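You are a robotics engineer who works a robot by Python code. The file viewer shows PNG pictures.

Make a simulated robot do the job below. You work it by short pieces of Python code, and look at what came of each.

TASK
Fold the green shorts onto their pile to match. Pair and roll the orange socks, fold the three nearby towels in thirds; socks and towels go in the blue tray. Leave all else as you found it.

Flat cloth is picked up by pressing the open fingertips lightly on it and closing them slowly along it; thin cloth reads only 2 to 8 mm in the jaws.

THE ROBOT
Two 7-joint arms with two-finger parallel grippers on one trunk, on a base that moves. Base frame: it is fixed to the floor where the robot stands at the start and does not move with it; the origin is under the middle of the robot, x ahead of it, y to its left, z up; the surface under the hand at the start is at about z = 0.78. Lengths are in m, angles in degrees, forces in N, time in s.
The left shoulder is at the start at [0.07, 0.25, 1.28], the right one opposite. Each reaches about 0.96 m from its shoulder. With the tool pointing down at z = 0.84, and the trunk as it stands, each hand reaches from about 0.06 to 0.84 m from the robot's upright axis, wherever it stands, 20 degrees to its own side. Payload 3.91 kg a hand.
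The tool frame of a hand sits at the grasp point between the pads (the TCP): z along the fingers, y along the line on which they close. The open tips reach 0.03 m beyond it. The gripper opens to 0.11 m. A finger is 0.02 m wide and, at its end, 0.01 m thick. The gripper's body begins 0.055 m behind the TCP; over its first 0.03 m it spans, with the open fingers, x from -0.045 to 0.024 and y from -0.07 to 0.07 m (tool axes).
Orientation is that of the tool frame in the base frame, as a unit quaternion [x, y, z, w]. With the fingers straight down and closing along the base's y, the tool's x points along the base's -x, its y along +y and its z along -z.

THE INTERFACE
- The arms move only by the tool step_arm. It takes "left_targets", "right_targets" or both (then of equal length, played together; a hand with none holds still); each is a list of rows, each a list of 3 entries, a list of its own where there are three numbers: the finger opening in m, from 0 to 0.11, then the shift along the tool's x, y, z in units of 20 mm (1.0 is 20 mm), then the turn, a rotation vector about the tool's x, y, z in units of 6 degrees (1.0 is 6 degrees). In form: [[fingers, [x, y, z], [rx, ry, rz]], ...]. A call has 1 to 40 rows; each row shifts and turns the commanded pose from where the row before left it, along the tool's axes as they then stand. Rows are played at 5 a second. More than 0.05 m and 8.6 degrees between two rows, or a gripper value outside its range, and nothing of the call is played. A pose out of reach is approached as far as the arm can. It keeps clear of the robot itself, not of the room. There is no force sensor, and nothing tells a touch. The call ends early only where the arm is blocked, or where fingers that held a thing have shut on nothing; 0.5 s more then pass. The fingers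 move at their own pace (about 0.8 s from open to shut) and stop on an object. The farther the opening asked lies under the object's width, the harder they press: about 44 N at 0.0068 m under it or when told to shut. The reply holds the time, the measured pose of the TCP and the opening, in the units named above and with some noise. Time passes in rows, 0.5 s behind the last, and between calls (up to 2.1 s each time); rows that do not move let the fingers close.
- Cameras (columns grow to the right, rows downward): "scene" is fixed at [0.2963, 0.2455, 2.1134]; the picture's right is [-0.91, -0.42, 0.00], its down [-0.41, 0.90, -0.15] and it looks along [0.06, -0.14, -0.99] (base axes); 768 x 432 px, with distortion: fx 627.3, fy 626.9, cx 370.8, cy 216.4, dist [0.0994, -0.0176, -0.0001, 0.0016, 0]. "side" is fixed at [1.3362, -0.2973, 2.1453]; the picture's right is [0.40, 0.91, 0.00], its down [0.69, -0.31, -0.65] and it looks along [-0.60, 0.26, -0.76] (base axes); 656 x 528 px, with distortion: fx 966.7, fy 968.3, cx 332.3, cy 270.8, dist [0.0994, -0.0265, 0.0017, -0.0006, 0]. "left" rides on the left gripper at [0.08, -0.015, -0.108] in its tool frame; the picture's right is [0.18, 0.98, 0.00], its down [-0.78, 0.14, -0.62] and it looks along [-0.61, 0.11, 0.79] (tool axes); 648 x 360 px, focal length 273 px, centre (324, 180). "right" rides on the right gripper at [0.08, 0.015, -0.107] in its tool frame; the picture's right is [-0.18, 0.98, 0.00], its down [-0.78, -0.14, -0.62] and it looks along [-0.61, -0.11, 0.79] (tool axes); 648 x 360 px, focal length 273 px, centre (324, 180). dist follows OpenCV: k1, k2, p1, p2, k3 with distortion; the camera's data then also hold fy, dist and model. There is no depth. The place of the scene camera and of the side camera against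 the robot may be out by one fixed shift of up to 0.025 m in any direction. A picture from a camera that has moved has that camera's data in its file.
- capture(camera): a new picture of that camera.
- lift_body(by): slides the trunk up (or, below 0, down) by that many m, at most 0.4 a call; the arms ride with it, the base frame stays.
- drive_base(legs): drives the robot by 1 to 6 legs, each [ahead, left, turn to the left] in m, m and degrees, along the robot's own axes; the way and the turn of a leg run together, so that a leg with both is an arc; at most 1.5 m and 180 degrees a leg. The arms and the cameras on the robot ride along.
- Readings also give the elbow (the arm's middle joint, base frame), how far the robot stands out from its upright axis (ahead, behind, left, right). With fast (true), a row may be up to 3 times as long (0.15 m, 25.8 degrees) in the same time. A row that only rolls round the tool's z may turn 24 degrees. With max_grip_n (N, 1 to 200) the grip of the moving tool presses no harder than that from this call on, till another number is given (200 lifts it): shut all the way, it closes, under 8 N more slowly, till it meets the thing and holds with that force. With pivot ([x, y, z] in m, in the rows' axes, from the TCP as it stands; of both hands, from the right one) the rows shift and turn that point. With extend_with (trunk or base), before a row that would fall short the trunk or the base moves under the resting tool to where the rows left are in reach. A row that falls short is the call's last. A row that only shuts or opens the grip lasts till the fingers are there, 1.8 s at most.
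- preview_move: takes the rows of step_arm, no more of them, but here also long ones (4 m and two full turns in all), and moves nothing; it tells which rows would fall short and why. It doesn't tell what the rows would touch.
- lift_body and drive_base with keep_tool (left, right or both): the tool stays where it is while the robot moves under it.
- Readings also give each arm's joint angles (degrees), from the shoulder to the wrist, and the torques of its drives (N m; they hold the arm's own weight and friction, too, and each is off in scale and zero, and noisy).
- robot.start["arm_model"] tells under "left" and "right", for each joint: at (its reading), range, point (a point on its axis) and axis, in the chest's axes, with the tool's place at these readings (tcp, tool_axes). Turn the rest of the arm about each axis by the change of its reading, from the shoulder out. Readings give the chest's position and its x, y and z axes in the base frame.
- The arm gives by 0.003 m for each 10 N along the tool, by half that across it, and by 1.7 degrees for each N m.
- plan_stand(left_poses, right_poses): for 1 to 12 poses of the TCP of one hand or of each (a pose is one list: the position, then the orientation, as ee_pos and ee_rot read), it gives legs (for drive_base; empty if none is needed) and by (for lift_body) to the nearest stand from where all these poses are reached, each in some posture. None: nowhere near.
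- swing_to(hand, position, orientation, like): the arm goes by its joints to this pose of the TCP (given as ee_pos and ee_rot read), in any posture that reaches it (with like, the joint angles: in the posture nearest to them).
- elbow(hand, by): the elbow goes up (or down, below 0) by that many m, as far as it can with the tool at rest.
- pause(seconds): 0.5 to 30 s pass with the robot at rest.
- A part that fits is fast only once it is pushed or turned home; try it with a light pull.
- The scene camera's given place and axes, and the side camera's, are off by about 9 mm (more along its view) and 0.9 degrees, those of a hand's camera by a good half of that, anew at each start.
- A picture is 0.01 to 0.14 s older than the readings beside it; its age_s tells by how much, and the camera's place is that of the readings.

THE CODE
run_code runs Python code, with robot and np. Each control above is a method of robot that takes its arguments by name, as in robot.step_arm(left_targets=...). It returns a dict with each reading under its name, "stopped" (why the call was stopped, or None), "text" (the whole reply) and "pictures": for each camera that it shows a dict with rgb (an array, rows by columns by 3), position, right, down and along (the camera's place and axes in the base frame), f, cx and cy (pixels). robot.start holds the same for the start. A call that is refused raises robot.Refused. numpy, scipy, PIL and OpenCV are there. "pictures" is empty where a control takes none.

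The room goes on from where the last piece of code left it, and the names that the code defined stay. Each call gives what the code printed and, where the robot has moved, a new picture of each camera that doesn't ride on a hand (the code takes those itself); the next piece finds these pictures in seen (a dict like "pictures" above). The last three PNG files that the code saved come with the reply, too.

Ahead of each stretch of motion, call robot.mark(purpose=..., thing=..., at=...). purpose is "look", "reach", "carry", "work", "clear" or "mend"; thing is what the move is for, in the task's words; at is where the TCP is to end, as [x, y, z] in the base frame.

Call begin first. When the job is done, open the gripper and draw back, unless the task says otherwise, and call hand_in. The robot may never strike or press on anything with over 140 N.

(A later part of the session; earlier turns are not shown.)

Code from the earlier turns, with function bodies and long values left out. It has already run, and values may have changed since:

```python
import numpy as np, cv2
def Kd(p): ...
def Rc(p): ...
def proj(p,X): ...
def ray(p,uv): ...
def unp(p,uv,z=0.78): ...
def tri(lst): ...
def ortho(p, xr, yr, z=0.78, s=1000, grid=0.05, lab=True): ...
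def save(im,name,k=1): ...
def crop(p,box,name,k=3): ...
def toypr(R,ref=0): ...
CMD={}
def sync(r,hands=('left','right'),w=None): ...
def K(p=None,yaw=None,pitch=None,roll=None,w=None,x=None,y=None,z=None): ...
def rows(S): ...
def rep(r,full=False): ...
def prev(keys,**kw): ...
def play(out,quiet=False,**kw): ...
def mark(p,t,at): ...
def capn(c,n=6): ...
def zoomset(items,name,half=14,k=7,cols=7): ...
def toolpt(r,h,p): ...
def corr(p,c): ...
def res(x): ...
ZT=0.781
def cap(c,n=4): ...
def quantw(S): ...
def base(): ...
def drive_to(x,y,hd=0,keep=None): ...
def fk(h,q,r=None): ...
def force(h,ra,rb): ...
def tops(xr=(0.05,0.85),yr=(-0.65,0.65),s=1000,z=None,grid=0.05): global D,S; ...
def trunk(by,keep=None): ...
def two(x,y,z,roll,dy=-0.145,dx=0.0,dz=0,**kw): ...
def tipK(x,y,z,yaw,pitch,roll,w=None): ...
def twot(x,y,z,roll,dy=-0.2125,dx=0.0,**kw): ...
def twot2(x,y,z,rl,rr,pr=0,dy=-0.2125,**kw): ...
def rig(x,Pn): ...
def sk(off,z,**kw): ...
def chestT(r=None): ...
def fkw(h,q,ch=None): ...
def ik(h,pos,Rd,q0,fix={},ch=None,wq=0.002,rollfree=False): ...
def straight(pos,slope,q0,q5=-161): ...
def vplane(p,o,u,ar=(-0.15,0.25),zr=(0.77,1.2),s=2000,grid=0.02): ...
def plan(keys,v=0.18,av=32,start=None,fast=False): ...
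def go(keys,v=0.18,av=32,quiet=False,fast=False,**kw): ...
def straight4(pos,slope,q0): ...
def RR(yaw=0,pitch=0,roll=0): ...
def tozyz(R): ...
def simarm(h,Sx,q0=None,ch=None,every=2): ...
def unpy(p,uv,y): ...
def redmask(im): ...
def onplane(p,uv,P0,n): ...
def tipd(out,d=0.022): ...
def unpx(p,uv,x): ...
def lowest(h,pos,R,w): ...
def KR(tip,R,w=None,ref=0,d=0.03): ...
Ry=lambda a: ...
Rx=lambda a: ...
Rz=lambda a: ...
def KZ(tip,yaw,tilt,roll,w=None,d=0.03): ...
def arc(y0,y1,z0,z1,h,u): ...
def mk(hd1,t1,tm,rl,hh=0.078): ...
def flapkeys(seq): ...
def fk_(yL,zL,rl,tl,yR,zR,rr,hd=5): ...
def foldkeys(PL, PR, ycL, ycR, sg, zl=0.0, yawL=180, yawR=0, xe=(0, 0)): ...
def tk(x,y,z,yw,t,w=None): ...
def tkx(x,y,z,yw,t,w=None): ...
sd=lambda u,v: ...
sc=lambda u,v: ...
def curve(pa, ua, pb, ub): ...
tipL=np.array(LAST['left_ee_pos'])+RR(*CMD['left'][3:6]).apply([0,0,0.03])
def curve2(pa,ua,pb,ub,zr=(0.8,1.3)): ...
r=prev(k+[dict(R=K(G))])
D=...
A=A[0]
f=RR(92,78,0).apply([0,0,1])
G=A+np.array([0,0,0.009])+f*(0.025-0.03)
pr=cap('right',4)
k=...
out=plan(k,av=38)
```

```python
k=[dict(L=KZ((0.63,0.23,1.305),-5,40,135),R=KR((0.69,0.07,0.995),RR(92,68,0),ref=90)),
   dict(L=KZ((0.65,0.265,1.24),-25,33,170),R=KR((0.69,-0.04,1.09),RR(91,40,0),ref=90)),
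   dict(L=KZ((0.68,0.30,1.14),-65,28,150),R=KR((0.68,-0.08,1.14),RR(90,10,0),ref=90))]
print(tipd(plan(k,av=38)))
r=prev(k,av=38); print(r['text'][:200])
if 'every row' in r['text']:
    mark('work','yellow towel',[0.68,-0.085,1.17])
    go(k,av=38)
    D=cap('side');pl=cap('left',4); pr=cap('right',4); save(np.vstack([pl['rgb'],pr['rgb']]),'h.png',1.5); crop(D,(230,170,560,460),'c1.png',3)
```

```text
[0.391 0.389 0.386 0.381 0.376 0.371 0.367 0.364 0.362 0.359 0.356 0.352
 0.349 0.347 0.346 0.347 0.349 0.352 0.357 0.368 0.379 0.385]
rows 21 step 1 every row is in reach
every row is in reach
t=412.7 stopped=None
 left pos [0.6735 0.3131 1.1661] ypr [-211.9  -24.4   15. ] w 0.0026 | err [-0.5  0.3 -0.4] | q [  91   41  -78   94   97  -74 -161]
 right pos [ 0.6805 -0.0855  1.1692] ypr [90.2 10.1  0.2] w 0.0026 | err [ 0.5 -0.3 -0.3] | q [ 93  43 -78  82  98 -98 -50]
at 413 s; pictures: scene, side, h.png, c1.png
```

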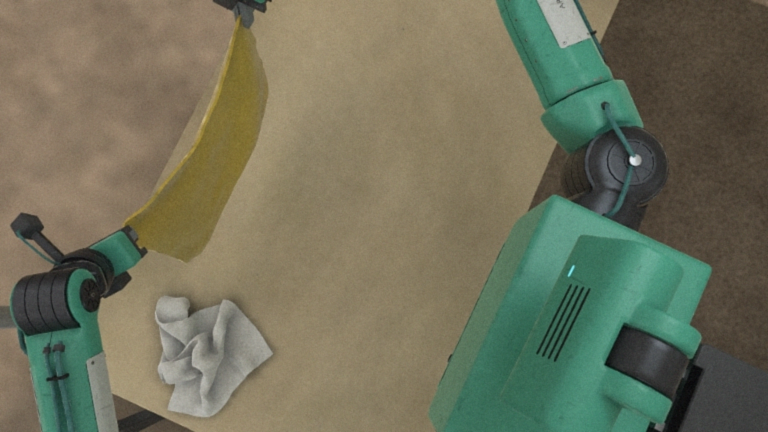

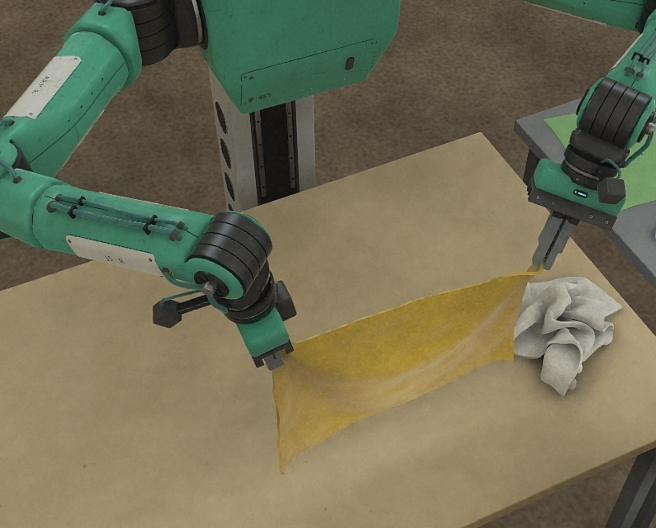

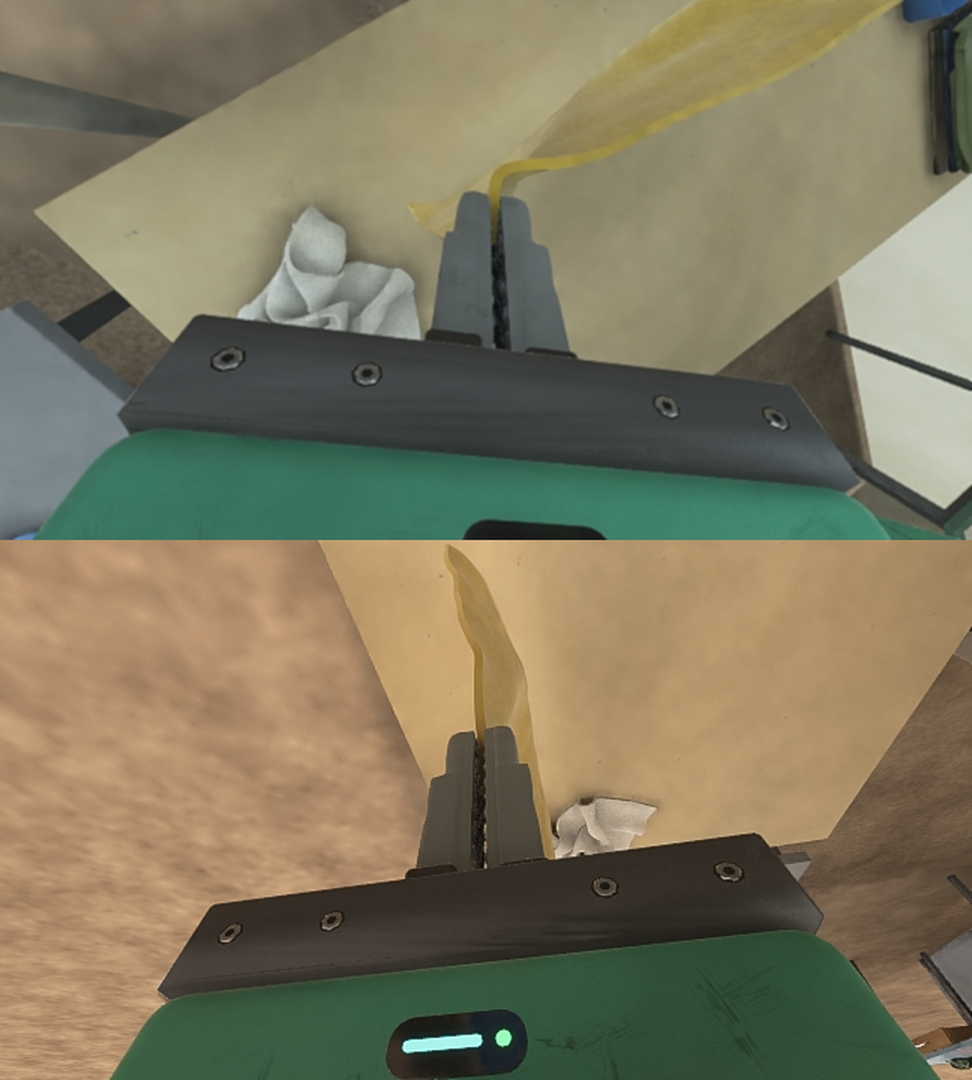

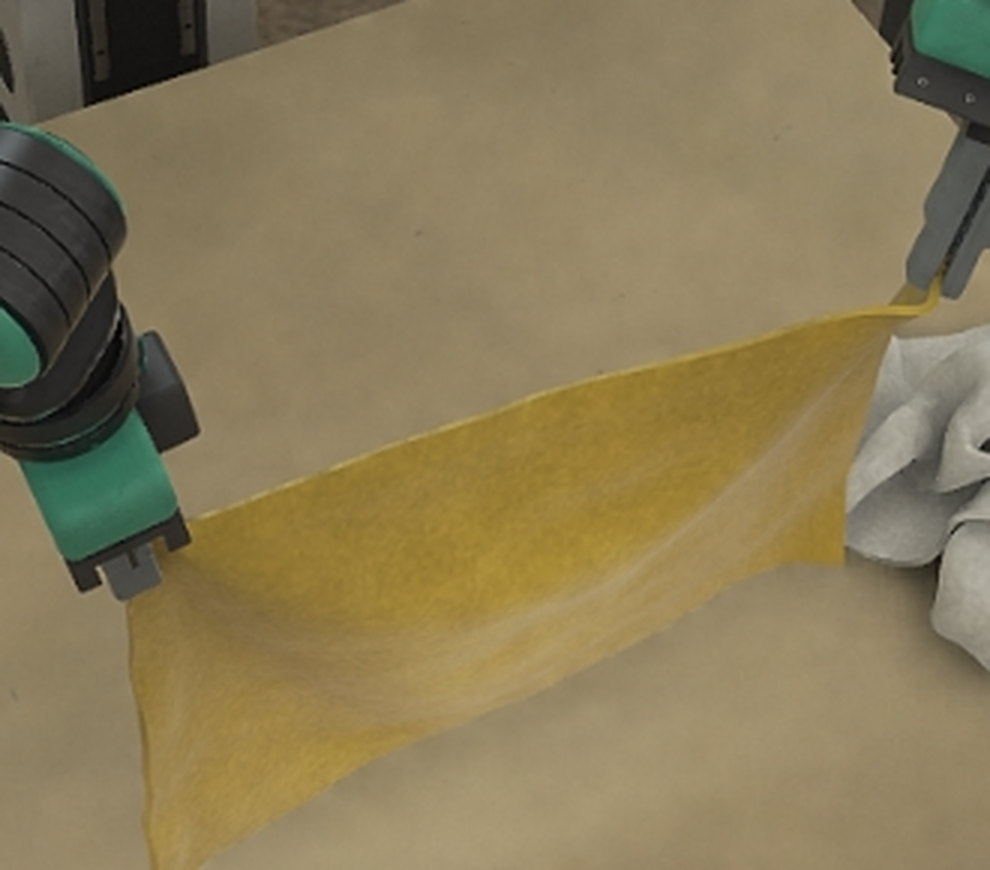

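```python
yl,yr=0.294,-0.094
k=[]
for x_,z_,t_,hd,tl,rl in [(0.67,1.07,3,-62,29,152),(0.63,1.02,10,-55,31,158),(0.53,0.93,22,-46,36,175),(0.43,0.845,34,-38,42,198),(0.372,0.803,40,-34,45,210)]:
    k.append(dict(L=KZ((x_,yl,z_+0.003),hd,tl,rl),R=KR((x_,yr,z_),Ry(-t_)*RR(90,10,0),ref=90)))
out=plan(k); print(tipd(out))
for h in out: s_=out[h][-1]; print(h,s_.round(3),lowest(h,s_[:3],RR(*s_[3:6]),0.024)); print(RR(*s_[3:6]).as_matrix().round(2))
print(prev(k)['text'][:300]); simarm('left',out['left'],every=3); simarm('right',out['right'],every=7)
```

```text
[0.385 0.389 0.393 0.393 0.393 0.393 0.393 0.393 0.393 0.393 0.393 0.393
 0.393 0.393 0.393]
left [ 3.540e-01  3.060e-01  8.270e-01 -3.400e+01  1.045e+03  2.100e+02
  0.000e+00] (np.float64(0.7921), np.float64(0.814), np.float64(0.928))
[[ 0.23 -0.78  0.59]
 [-0.76 -0.52 -0.4 ]
 [ 0.61 -0.35 -0.71]]
right [  0.353  -0.099   0.826  96.466   7.644 -40.432   0.   ] (np.float64(0.7875), np.float64(0.819), np.float64(0.871))
[[ 0.11 -0.77  0.63]
 [-0.98  0.    0.17]
 [-0.13 -0.64 -0.75]]
rows 14 step 1 every row is in reach
every row is in reach
0 [  91   40  -78   93   97  -75 -162] elbow [0.41 0.67 1.26] err 0.000 0.0
3 [  83   44  -82  103   86  -64 -155] elbow [0.39 0.69 1.21] err 0.000 0.0
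6 [  75   50  -86  119   66  -56 -143] elbow [0.35 0.72 1.18] err 0.000 0.0
9 [  64   54  -91  130   39  -54 -137] elbow [0.31 0.74 1.14] err 0.000 0.0
12 [  49   55  -97  135    7  -56 -135] elbow [0.27 0.75 1.09] err 0.000 0.0
14 [  40   54 -102  135  -14  -60 -135] elbow [0.25 0.74 1.05] err 0.000 0.0
0 [ 93  42 -78  81  98 -98 -50] elbow [ 0.39 -0.33  1.27] err 0.000 0.0
7 [ 72  65 -84 121  68 -66 -34] elbow [ 0.26 -0.42  1.19] err 0.000 0.0
14 [ 35  74 -97 137 -15 -53   8] elbow [ 0.15 -0.45  1.14] err 0.000 0.0
at 414 s; pictures: scene, side
```

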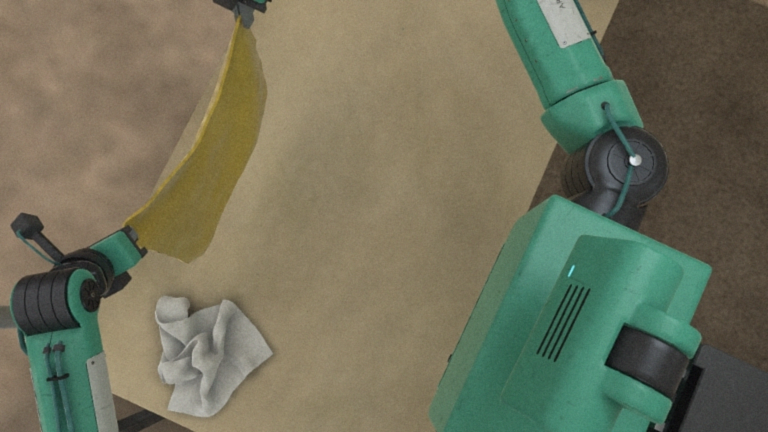

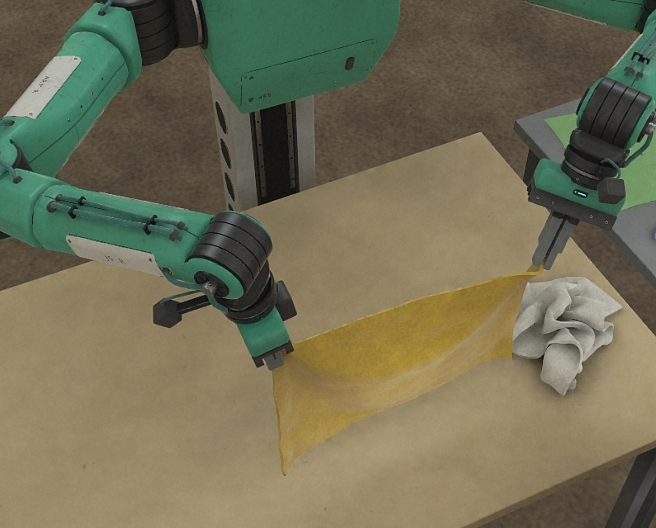

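```python
k=[]
for x_,z_,t_,hd,tl,rl in [(0.67,1.07,3,-62,29,154),(0.63,1.02,10,-55,31,164),(0.53,0.93,22,-46,36,188),(0.43,0.845,34,-38,42,218),(0.372,0.803,40,-34,45,235)]:
    k.append(dict(L=KZ((x_,yl,z_+0.003),hd,tl,rl),R=KR((x_,yr,z_),Ry(-t_)*RR(90,10,0),ref=90)))
out=plan(k,av=38); s_=out['left'][-1]; lw=lowest('left',s_[:3],RR(*s_[3:6]),0.024); print(lw)
r=prev(k,av=38); print(r['text'][:300])
if 'every row' in r['text'] and lw[1]>0.798:
    mark('work','yellow towel',[0.353,-0.099,0.826])
    go(k,av=38)
    tops(xr=(0.2,0.8),yr=(-0.2,0.45),s=1400)
```

```text
(np.float64(0.7892), np.float64(0.807), np.float64(0.911))
rows 14 step 1 every row is in reach
every row is in reach
t=417.7 stopped=None
 left pos [0.3541 0.3062 0.8279] ypr [ 82.5 -24.1 -39.1] w 0.0026 | err [-0.3  0.3  0.7] | q [  45   53 -108  136  -15  -61 -156]
 right pos [ 0.3532 -0.0997  0.8254] ypr [ 96.4   7.7 -40.3] w 0.0024 | err [ 0.2 -0.5 -0.2] | q [ 34  75 -96 137 -15 -52   8]
at 418 s; pictures: scene, side, o1.png, o2.png
```

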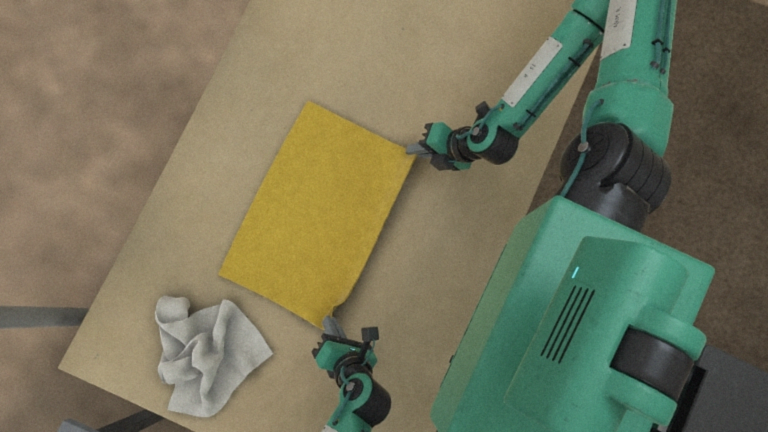

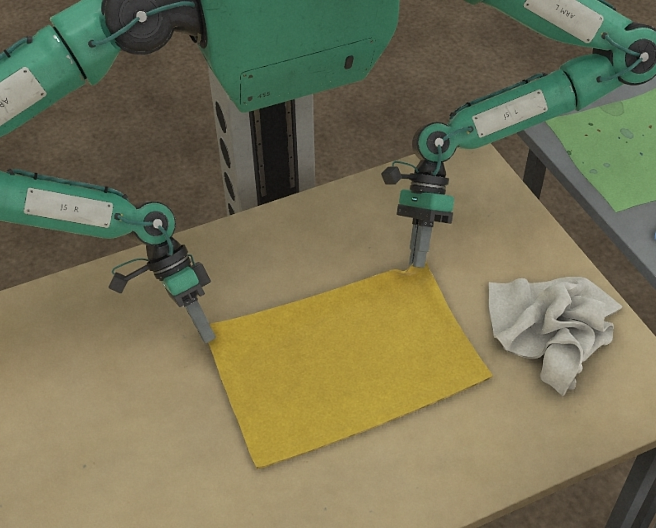

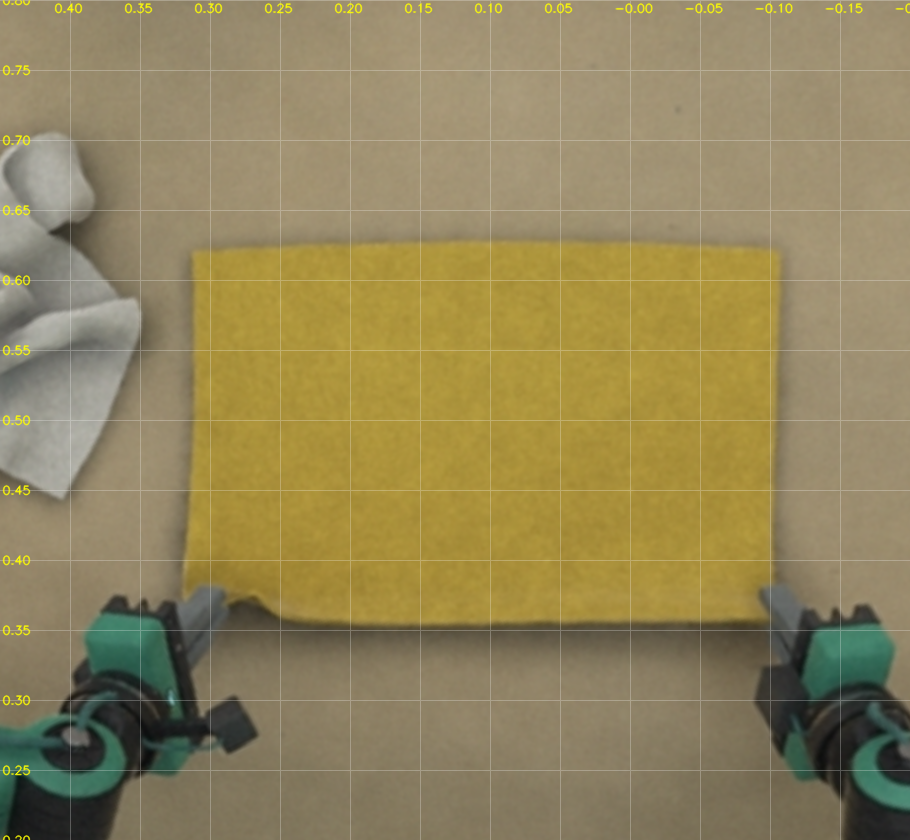

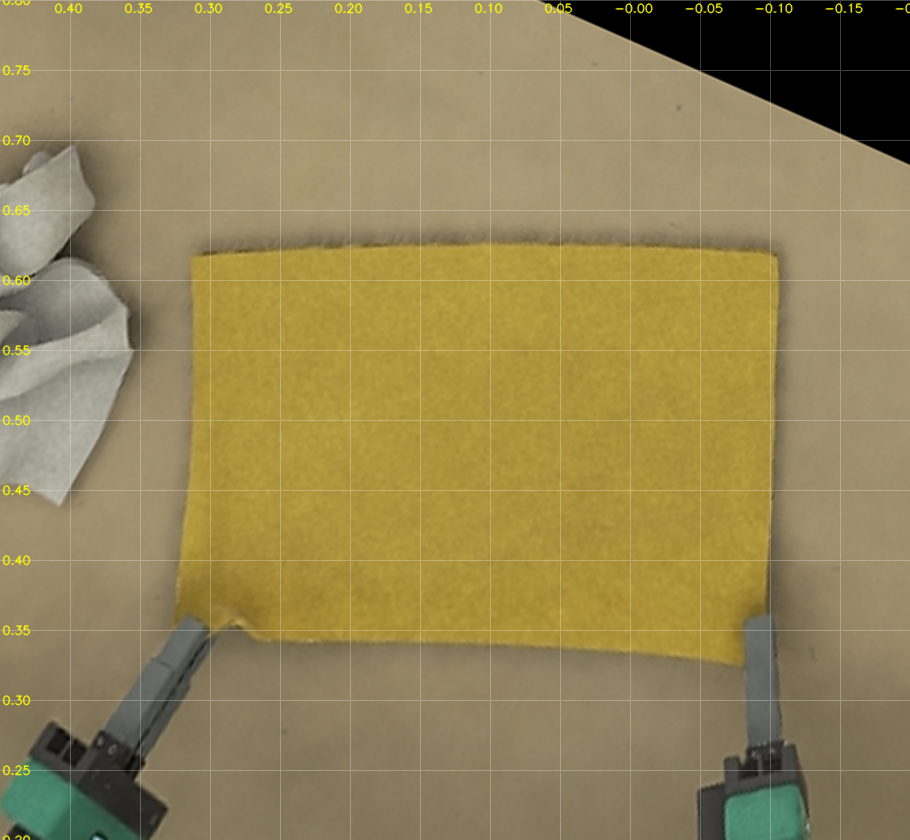

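```python
CMD['left'][3:6]=toypr(RR(*CMD['left'][3:6]),90)
pL=CMD['left'][:3].copy(); fL=RR(*CMD['left'][3:6]).apply([0,0,1]); pR=CMD['right'][:3].copy(); fR=RR(*CMD['right'][3:6]).apply([0,0,1])
k=[dict(L=K(w=0.022),R=K(w=0.022),t=0.4),dict(L=K(pL-fL*0.038+[0,0,-0.004]),R=K(pR-fR*0.038+[0,0,-0.004]),v=0.1),
   dict(L=K((0.33,0.32,0.885),yaw=110,pitch=-14,roll=-24,w=0.032),R=K((0.40,-0.03,0.90),yaw=70,pitch=5,roll=-22,w=0.032)),
   dict(L=K((0.355,0.295,0.865),yaw=165,pitch=-2,roll=-4),R=K((0.585,0.24,0.875),yaw=12,pitch=0,roll=-3)),
   dict(L=K((0.358,0.291,0.845),yaw=180,pitch=0,roll=0),R=K((0.609,0.287,0.845),yaw=0,pitch=0,roll=0))]
r=prev(k,v=0.22,av=38); print(r['text'][:300]); out=plan(k,v=0.22,av=38); simarm('left',out['left'],every=8); simarm('right',out['right'],every=8)
if 'every row' in r['text']:
    mark('reach','yellow towel',[0.609,0.287,0.812])
    go(k,v=0.22,av=38)
    tops(xr=(0.2,0.8),yr=(-0.2,0.45),s=1400)
    pl=cap('left',4); pr=cap('right',4); save(np.hstack([np.array(ortho(pl,(0.28,0.44),(0.12,0.36),z=ZT+.004,s=3000,grid=0.02)),np.array(ortho(pr,(0.52,0.68),(0.12,0.36),z=ZT+.004,s=3000,grid=0.02))]),'h.png')
```

```text
rows 20 step 1 left hand would fall short: row 7, 8, 9 (row 7: joint 4 at its end (1 is at the shoulder); short by 0.01 m and 7.0 degrees; another posture of the arm reaches the last pose; with extend_with the robot looks for a place from which the rows are in reach)
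right hand would fall short: row 6, 7, 8, 9, 18, 19 (row 6: joint 4 at its end (1 is at the shoulder); short by 0.015 m and 4.0 degrees; another posture of the arm reaches the last pose; with extend_with the robot looks for a place from which the rows are in reach)
left hand would fall short: row 7, 8, 9 (row 7: joint 4 at its end (1 is at the shoulder); short by 0.01 m and 7.0 degrees; another posture of the arm reaches the last pose; with extend_with the robot looks for a place from which the rows are in reach)
right hand would fall short: row 6, 7, 8, 9, 18
0 [  46   53 -108  135  -14  -60 -156] elbow [0.27 0.74 1.06] err 0.000 0.0
8 [  64   43 -118  144    9  -86 -139] elbow [0.35 0.69 1.11] err 0.010 0.2
16 [  62   36 -100  133   51  -92 -104] elbow [0.38 0.65 1.09] err 0.000 0.0
20 [ 56  38 -94 128  54 -87 -88] elbow [0.36 0.66 1.07] err 0.000 0.0
0 [ 34  74 -95 136 -14 -53   8] elbow [ 0.15 -0.45  1.14] err 0.000 0.0
8 [  72   59 -114  143   24  -78   21] elbow [ 0.28 -0.41  1.17] err 0.000 0.0
16 [ 69  12 -89  87  66 -90  56] elbow [ 0.45 -0.13  1.11] err 0.000 0.0
20 [ 65  -2 -86  64  66 -84  66] elbow [ 0.44 -0.04  1.08] err 0.000 0.0
at 418 s; pictures: scene, side
```

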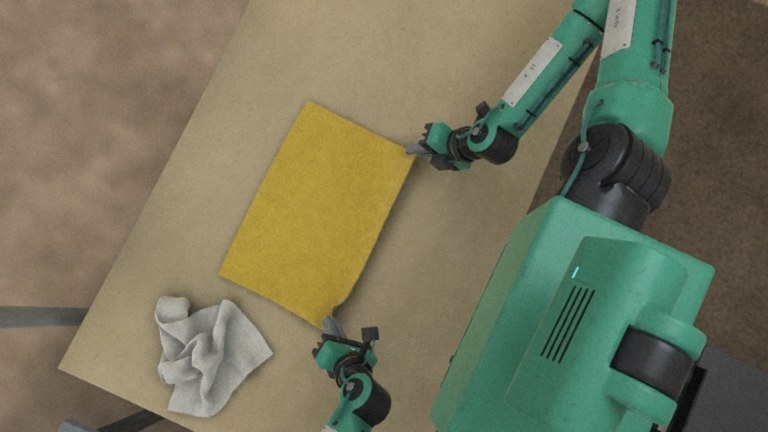

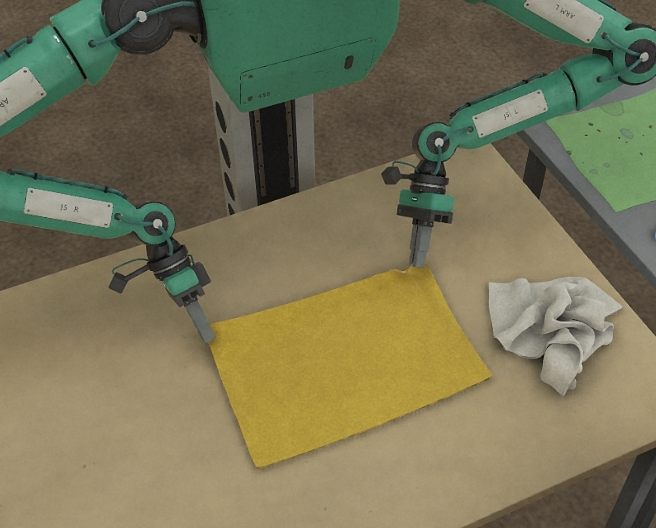

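```python
k=[dict(L=K(w=0.022),R=K(w=0.022),t=0.4),dict(L=K(pL-fL*0.034+[0,0,-0.008]),R=K(pR-fR*0.034+[0,0,-0.008]),v=0.1),
   dict(L=K((0.335,0.315,0.86),yaw=100,pitch=-12,roll=-18,w=0.032),R=K((0.36,-0.07,0.865),yaw=80,pitch=3,roll=-14,w=0.032)),
   dict(L=K((0.352,0.297,0.86),yaw=160,pitch=-2,roll=-3),R=K((0.59,0.19,0.875),yaw=15,pitch=0,roll=0)),
   dict(L=K((0.358,0.291,0.845),yaw=180,pitch=0,roll=0),R=K((0.609,0.287,0.845),yaw=0,pitch=0,roll=0))]
r=prev(k,v=0.22,av=38); print(r['text'][:600])
```

```text
rows 21 step 1 every row is in reach
every row is in reach
at 418 s; pictures: scene, side
```

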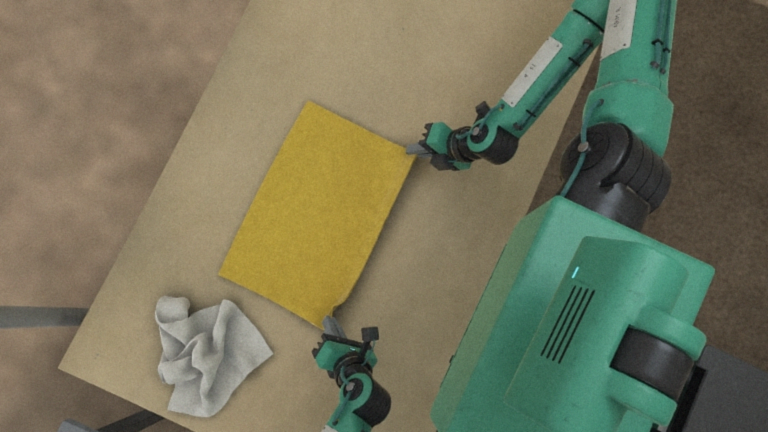

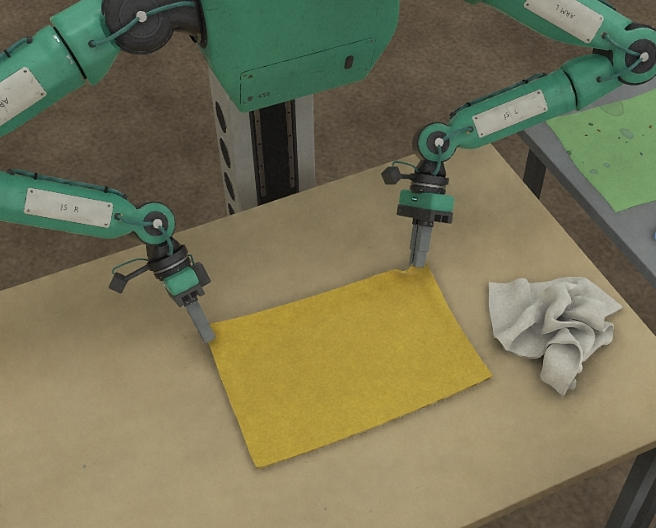

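```python
mark('reach','yellow towel',[0.609,0.287,0.812])
go(k,v=0.22,av=38)
tops(xr=(0.2,0.8),yr=(-0.2,0.45),s=1400)
pl=cap('left',4); pr=cap('right',4); save(np.hstack([np.array(ortho(pl,(0.28,0.44),(0.12,0.36),z=ZT+.004,s=3000,grid=0.02)),np.array(ortho(pr,(0.52,0.68),(0.12,0.36),z=ZT+.004,s=3000,grid=0.02))]),'h.png')
```

```text
t=422.8 stopped=None
 left pos [0.358  0.292  0.8449] ypr [179.9   0.   -0.2] w 0.0323 | err [ 0.   1.  -0.1] | q [ 41  37 -78 128  48 -98 -95]
 right pos [0.6089 0.2871 0.8451] ypr [-0.   0.1  0.1] w 0.0320 | err [-0.1  0.1  0.1] | q [ 58  -2 -74  66  54 -91  63]
Traceback (most recent call last):
  File "code149", line 4, in <module>
    pl=cap('left',4); pr=cap('right',4); save(np.hstack([np.array(ortho(pl,(0.28,0.44),(0.12,0.36),z=ZT+.004,s=3000,grid=0.02)),np.array(ortho(pr,(0.52,0.68),(0.12,0.36),z=ZT+.004,s=3000,grid=0.02))]),'h.png')
                                              ~~~~~~~~~^^^^^^^^^^^^^^^^^^^^^^^^^^^^^^^^^^^^^^^^^^^^^^^^^^^^^^^^^^^^^^^^^^^^^^^^^^^^^^^^^^^^^^^^^^^^^^^^^^^^^^^^^^^^^^^^^^^^^^^^^^^^^^^^^^^^^^^^^^^^^^^^^
ValueError: all the input array dimensions except for the concatenation axis must match exactly, but along dimension 0, the array at index 0 has size 479 and the array at index 1 has size 480
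at 423 s; pictures: scene, side, o1.png, o2.png
```

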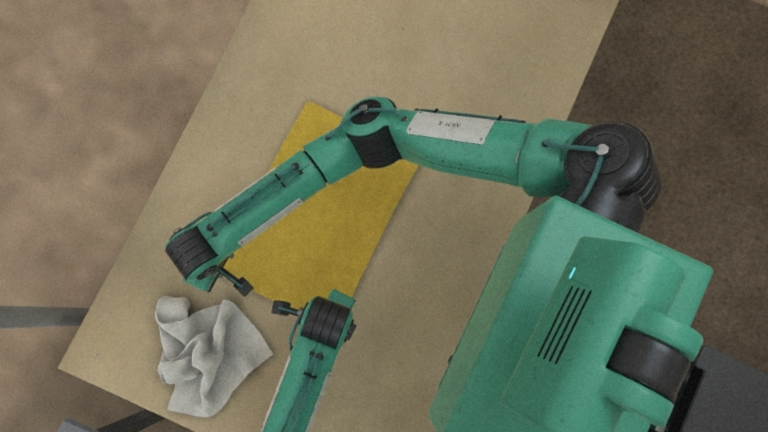

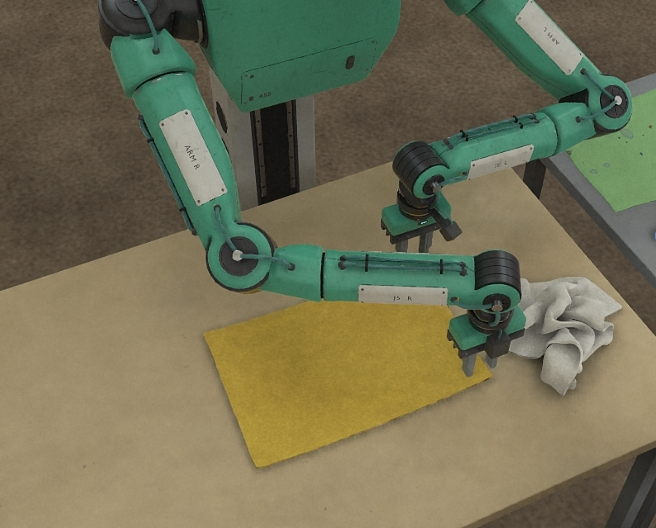

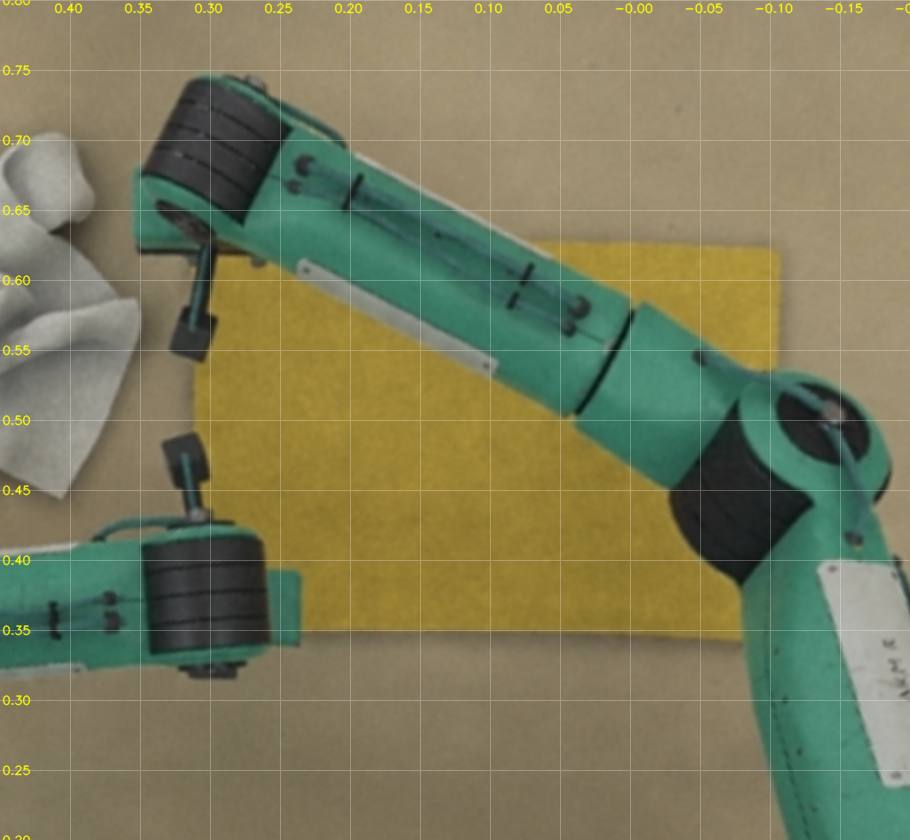

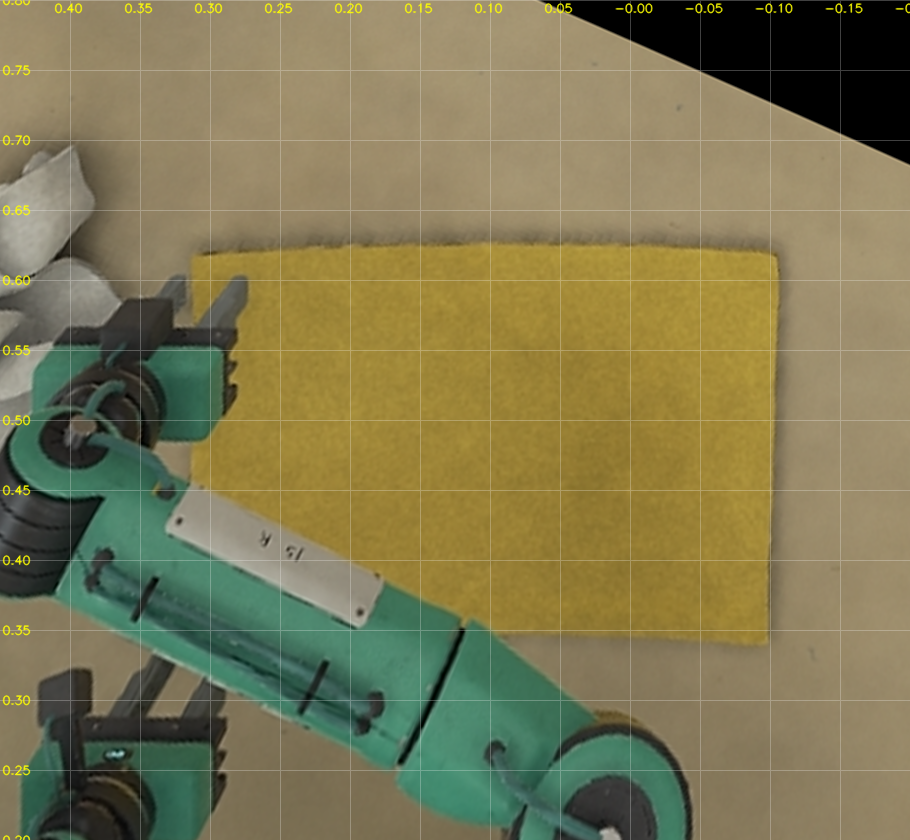

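```python
def two(xl,xr_,yr_,z=None):
    global pl,pr
    pl=cap('left',4); pr=cap('right',4); z=z or ZT+.004
    a=np.array(ortho(pl,(xl-0.08,xl+0.08),yr_,z=z,s=3000,grid=0.02)); b=np.array(ortho(pr,(xr_-0.08,xr_+0.08),yr_,z=z,s=3000,grid=0.02))
    n=min(len(a),len(b)); save(np.hstack([a[:n],b[:n]]),'h.png')
two(0.36,0.60,(0.12,0.36))
```

```text
at 423 s; pictures: h.png
```

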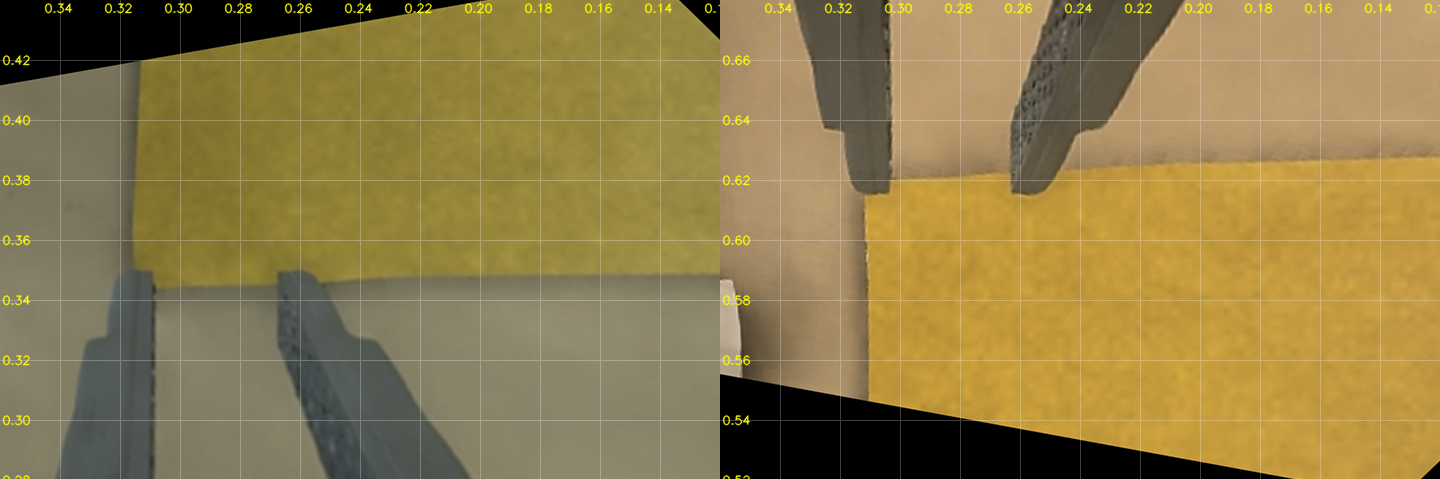

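```python
kp=[dict(L=K((0.356,0.291,0.822)),R=K((0.609,0.287,0.823)),v=0.1),dict(L=K(z=0.8108),R=K(z=0.812),v=0.04,stop=True),
    dict(L=K(y=0.277,w=0.0),R=K(y=0.273,w=0.0),t=1.4),dict(L=K(w=0.0),R=K(w=0.0),t=0.2)]
kf=foldkeys((0.356,0.277),(0.609,0.273),0.178,0.174,-1,zl=-0.004,xe=(0.002,0.002))
r=prev(kp+kf,v=0.12,av=38); print(r['text'][:400])
if 'every row' in r['text']:
    mark('work','yellow towel',[0.609,0.273,0.812])
    go(kp)
    D=cap('side'); save(ortho(D,(0.2,0.8),(-0.2,0.45),z=ZT+.005,s=1400),'o2.png')
    pl=cap('left',4); pr=cap('right',4); save(np.vstack([pl['rgb'],pr['rgb']]),'h.png',1.2)
```

```text
rows 22 step 1 every row is in reach
every row is in reach
t=425.2 stopped=None
 left pos [0.3564 0.2797 0.8141] ypr [ 1.8e+02 -3.0e-01 -1.0e-01] w 0.0029 | err [0.4 2.7 3.3] | q [ 38  35 -80 125  44 -95 -96]
 right pos [0.6085 0.2755 0.8157] ypr [ 0.3 -0.1  0.2] w 0.0040 | err [-0.5  2.5  3.7] | q [ 56  -1 -74  65  52 -88  61]
at 425 s; pictures: scene, side, o2.png, h.png
```

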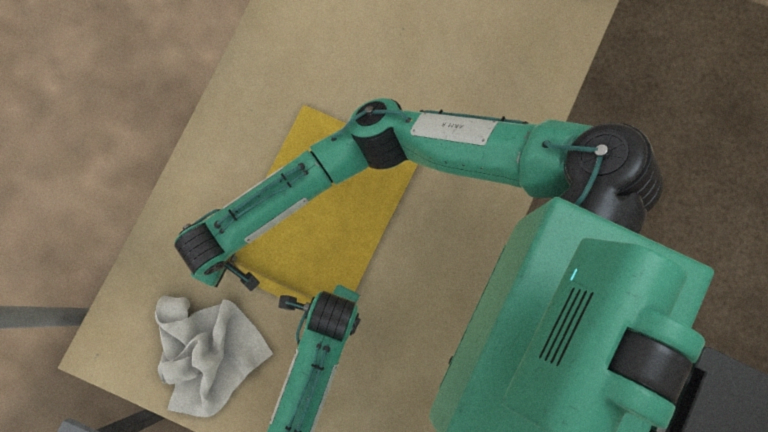

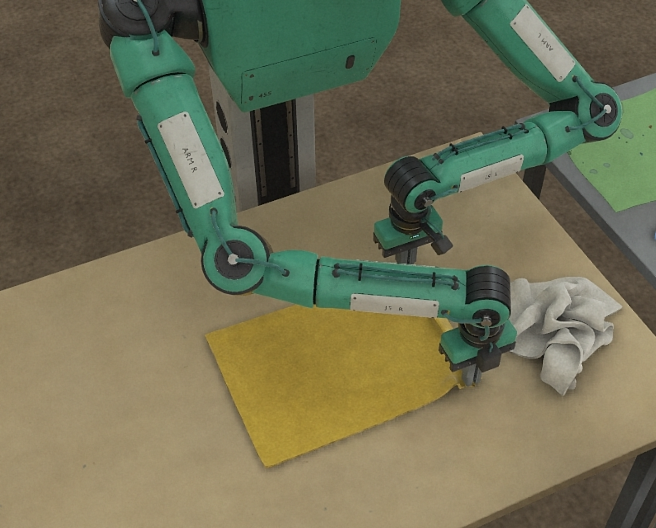

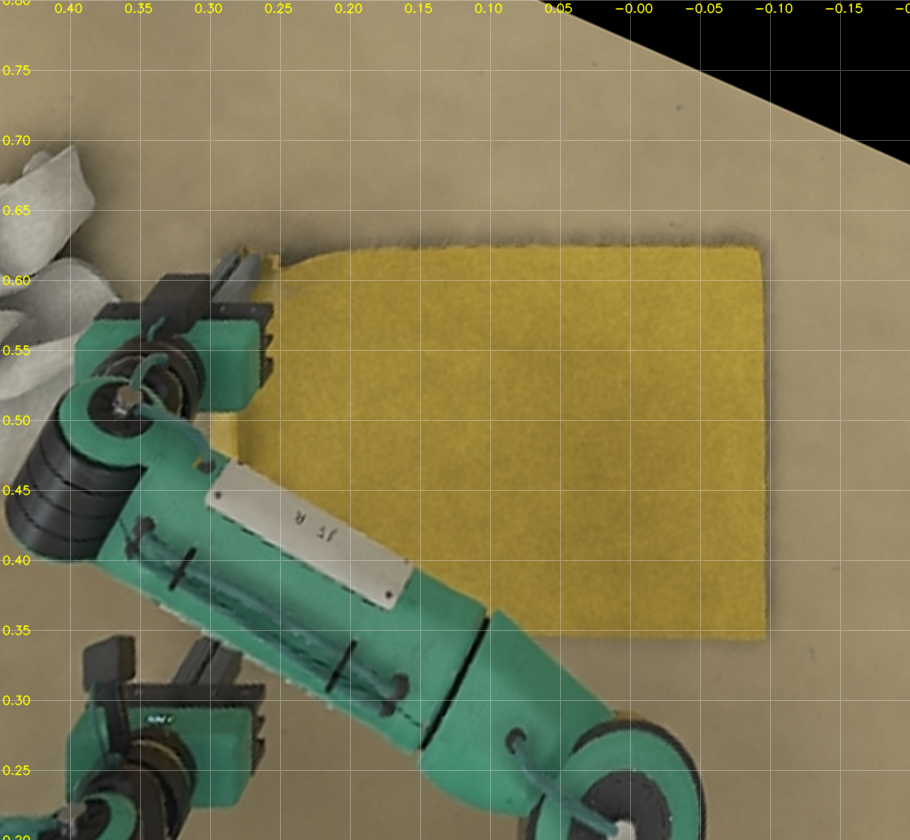

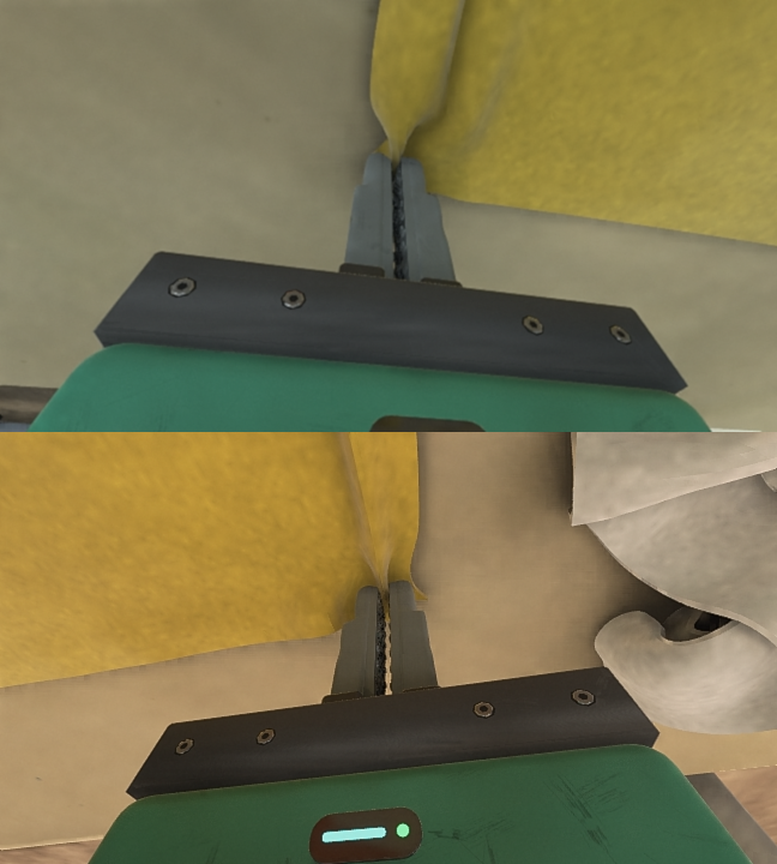

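```python
kf=foldkeys((0.356,0.279),(0.609,0.280),0.181,0.186,-1,zl=-0.004,xe=(0.002,0.004))
go(kf,v=0.12,av=38)
tops(xr=(0.2,0.8),yr=(-0.2,0.45),s=1400)
pl=cap('left',4); pr=cap('right',4); save(np.vstack([pl['rgb'],pr['rgb']]),'h.png',1.2)
```

```text
t=427.9 stopped=None
 left pos [0.358  0.0706 0.8263] ypr [ 1.799e+02  1.000e-01 -4.180e+01] w 0.0027 | err [0.  0.8 0. ] | q [  69  -19 -115   78   84 -110  -75]
 right pos [0.6135 0.0779 0.8263] ypr [ 0.2 -0.2 42.1] w 0.0038 | err [ 0.5 -0.6  0. ] | q [ 38  31 -50  84  82 -67  30]
at 428 s; pictures: scene, side, o1.png, o2.png, h.png
```

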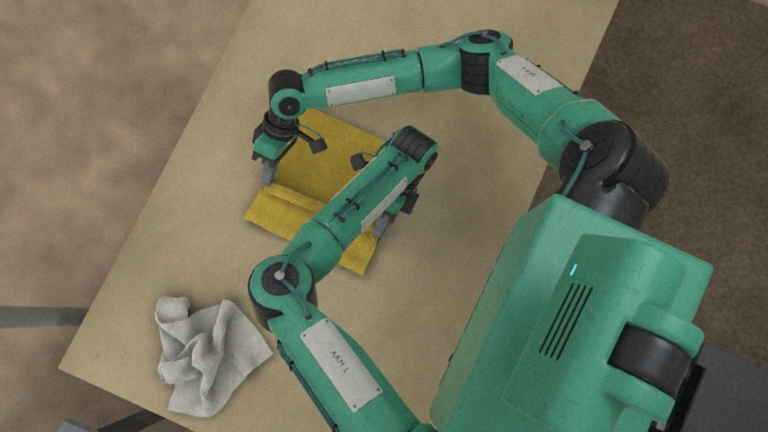

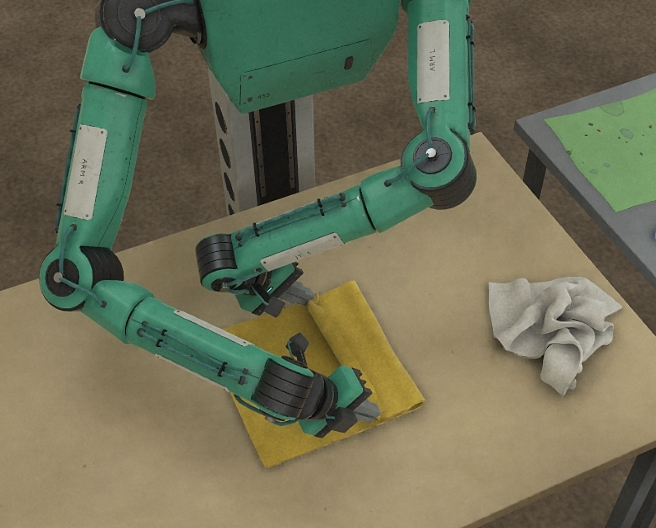

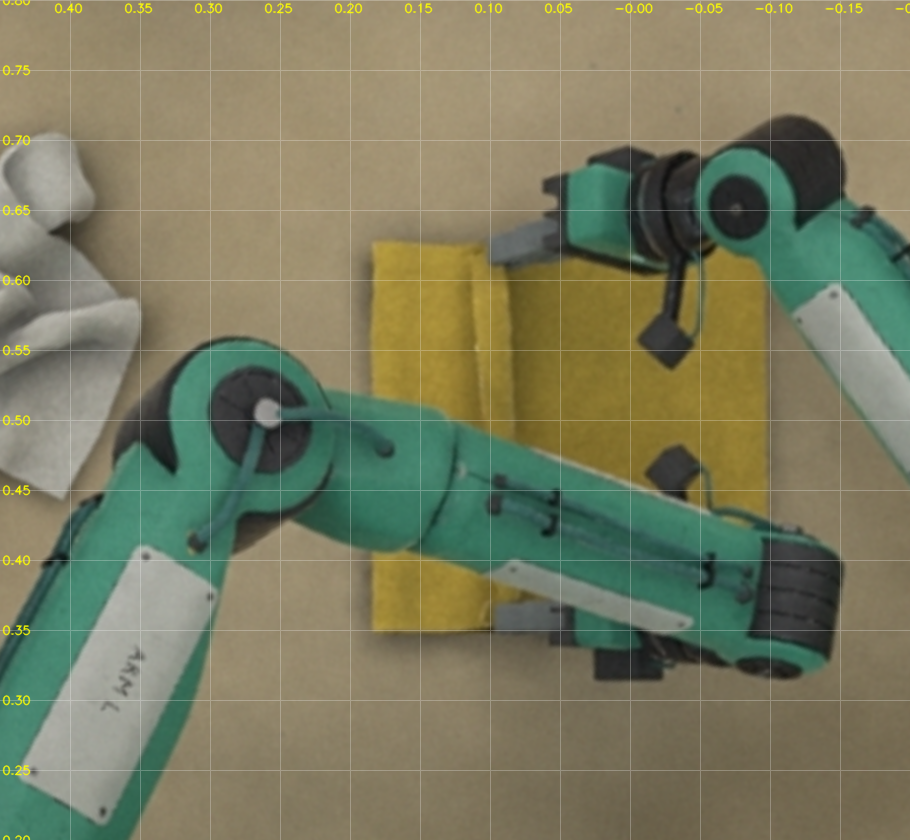

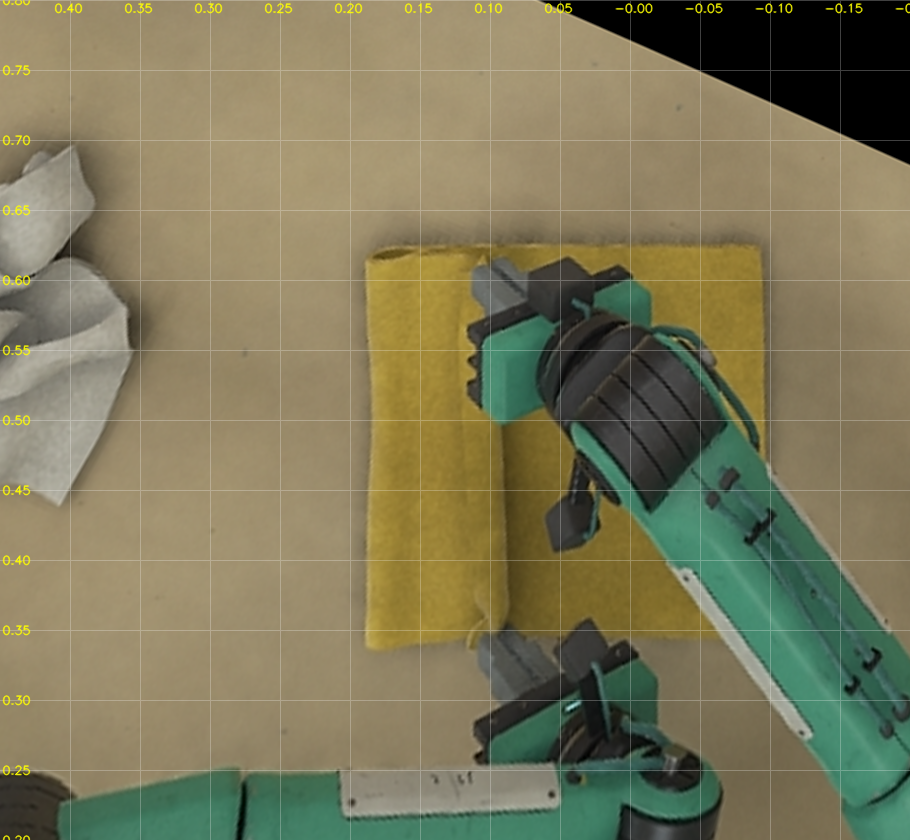

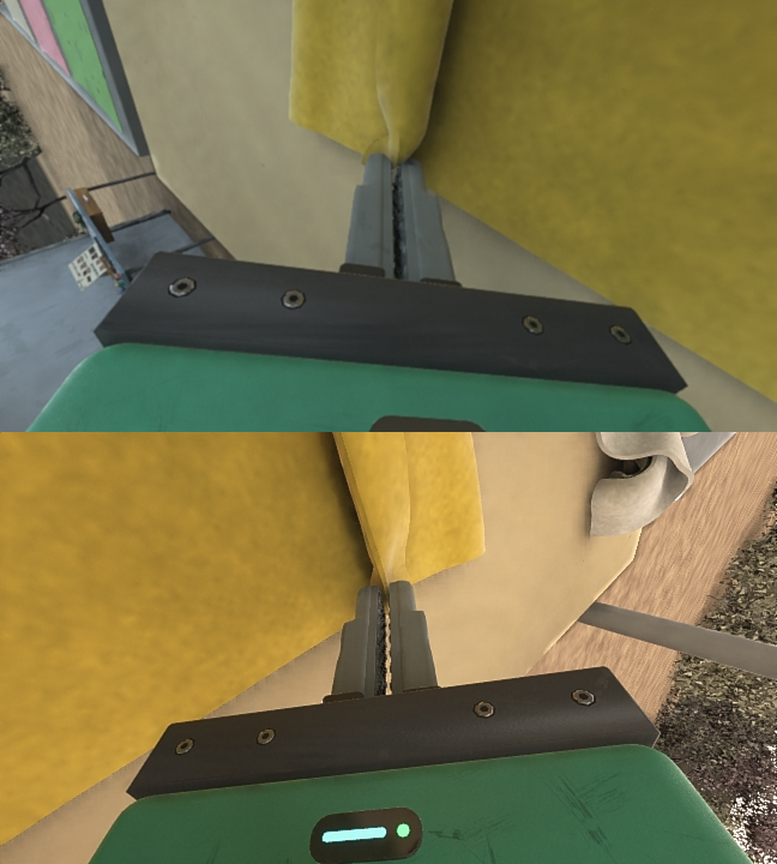

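```python
k=[dict(L=tk(0.358,0.087,0.804,180,42,0.018),R=tk(0.613,0.095,0.804,0,42,0.018),t=0.4),
   dict(L=tk(0.358,0.036,0.807,180,29),R=tk(0.613,0.043,0.807,0,32),v=0.07),
   dict(L=tk(0.357,-0.03,0.822,180,10,0.032),R=tk(0.612,-0.025,0.822,0,12,0.032)),
   dict(L=tk(0.356,-0.071,0.812,180,0),R=tk(0.611,-0.068,0.812,0,0))]
r=prev(k+[dict(L=K(z=0.81),R=K(z=0.81))],av=38); print(r['text'][:400])
if 'every row' in r['text']:
    mark('reach','yellow towel',[0.611,-0.068,0.812])
    go(k,av=38)
    tops(xr=(0.2,0.8),yr=(-0.2,0.45),s=1400)
    two(0.36,0.60,(-0.13,0.11))
```

```text
rows 11 step 1 every row is in reach
every row is in reach
t=431.8 stopped=None
 left pos [ 0.3552 -0.0699  0.8416] ypr [ 1.797e+02 -1.000e-01 -0.000e+00] w 0.0324 | err [-0.8  1.1 -0.4] | q [  67  -18 -104   82   69  -81  -75]
 right pos [ 0.6107 -0.0682  0.8412] ypr [-0.1 -0.   0.2] w 0.0321 | err [-0.3 -0.2 -0.8] | q [ 49  39 -62  91  60 -89  44]
at 432 s; pictures: scene, side, o1.png, o2.png, h.png
```

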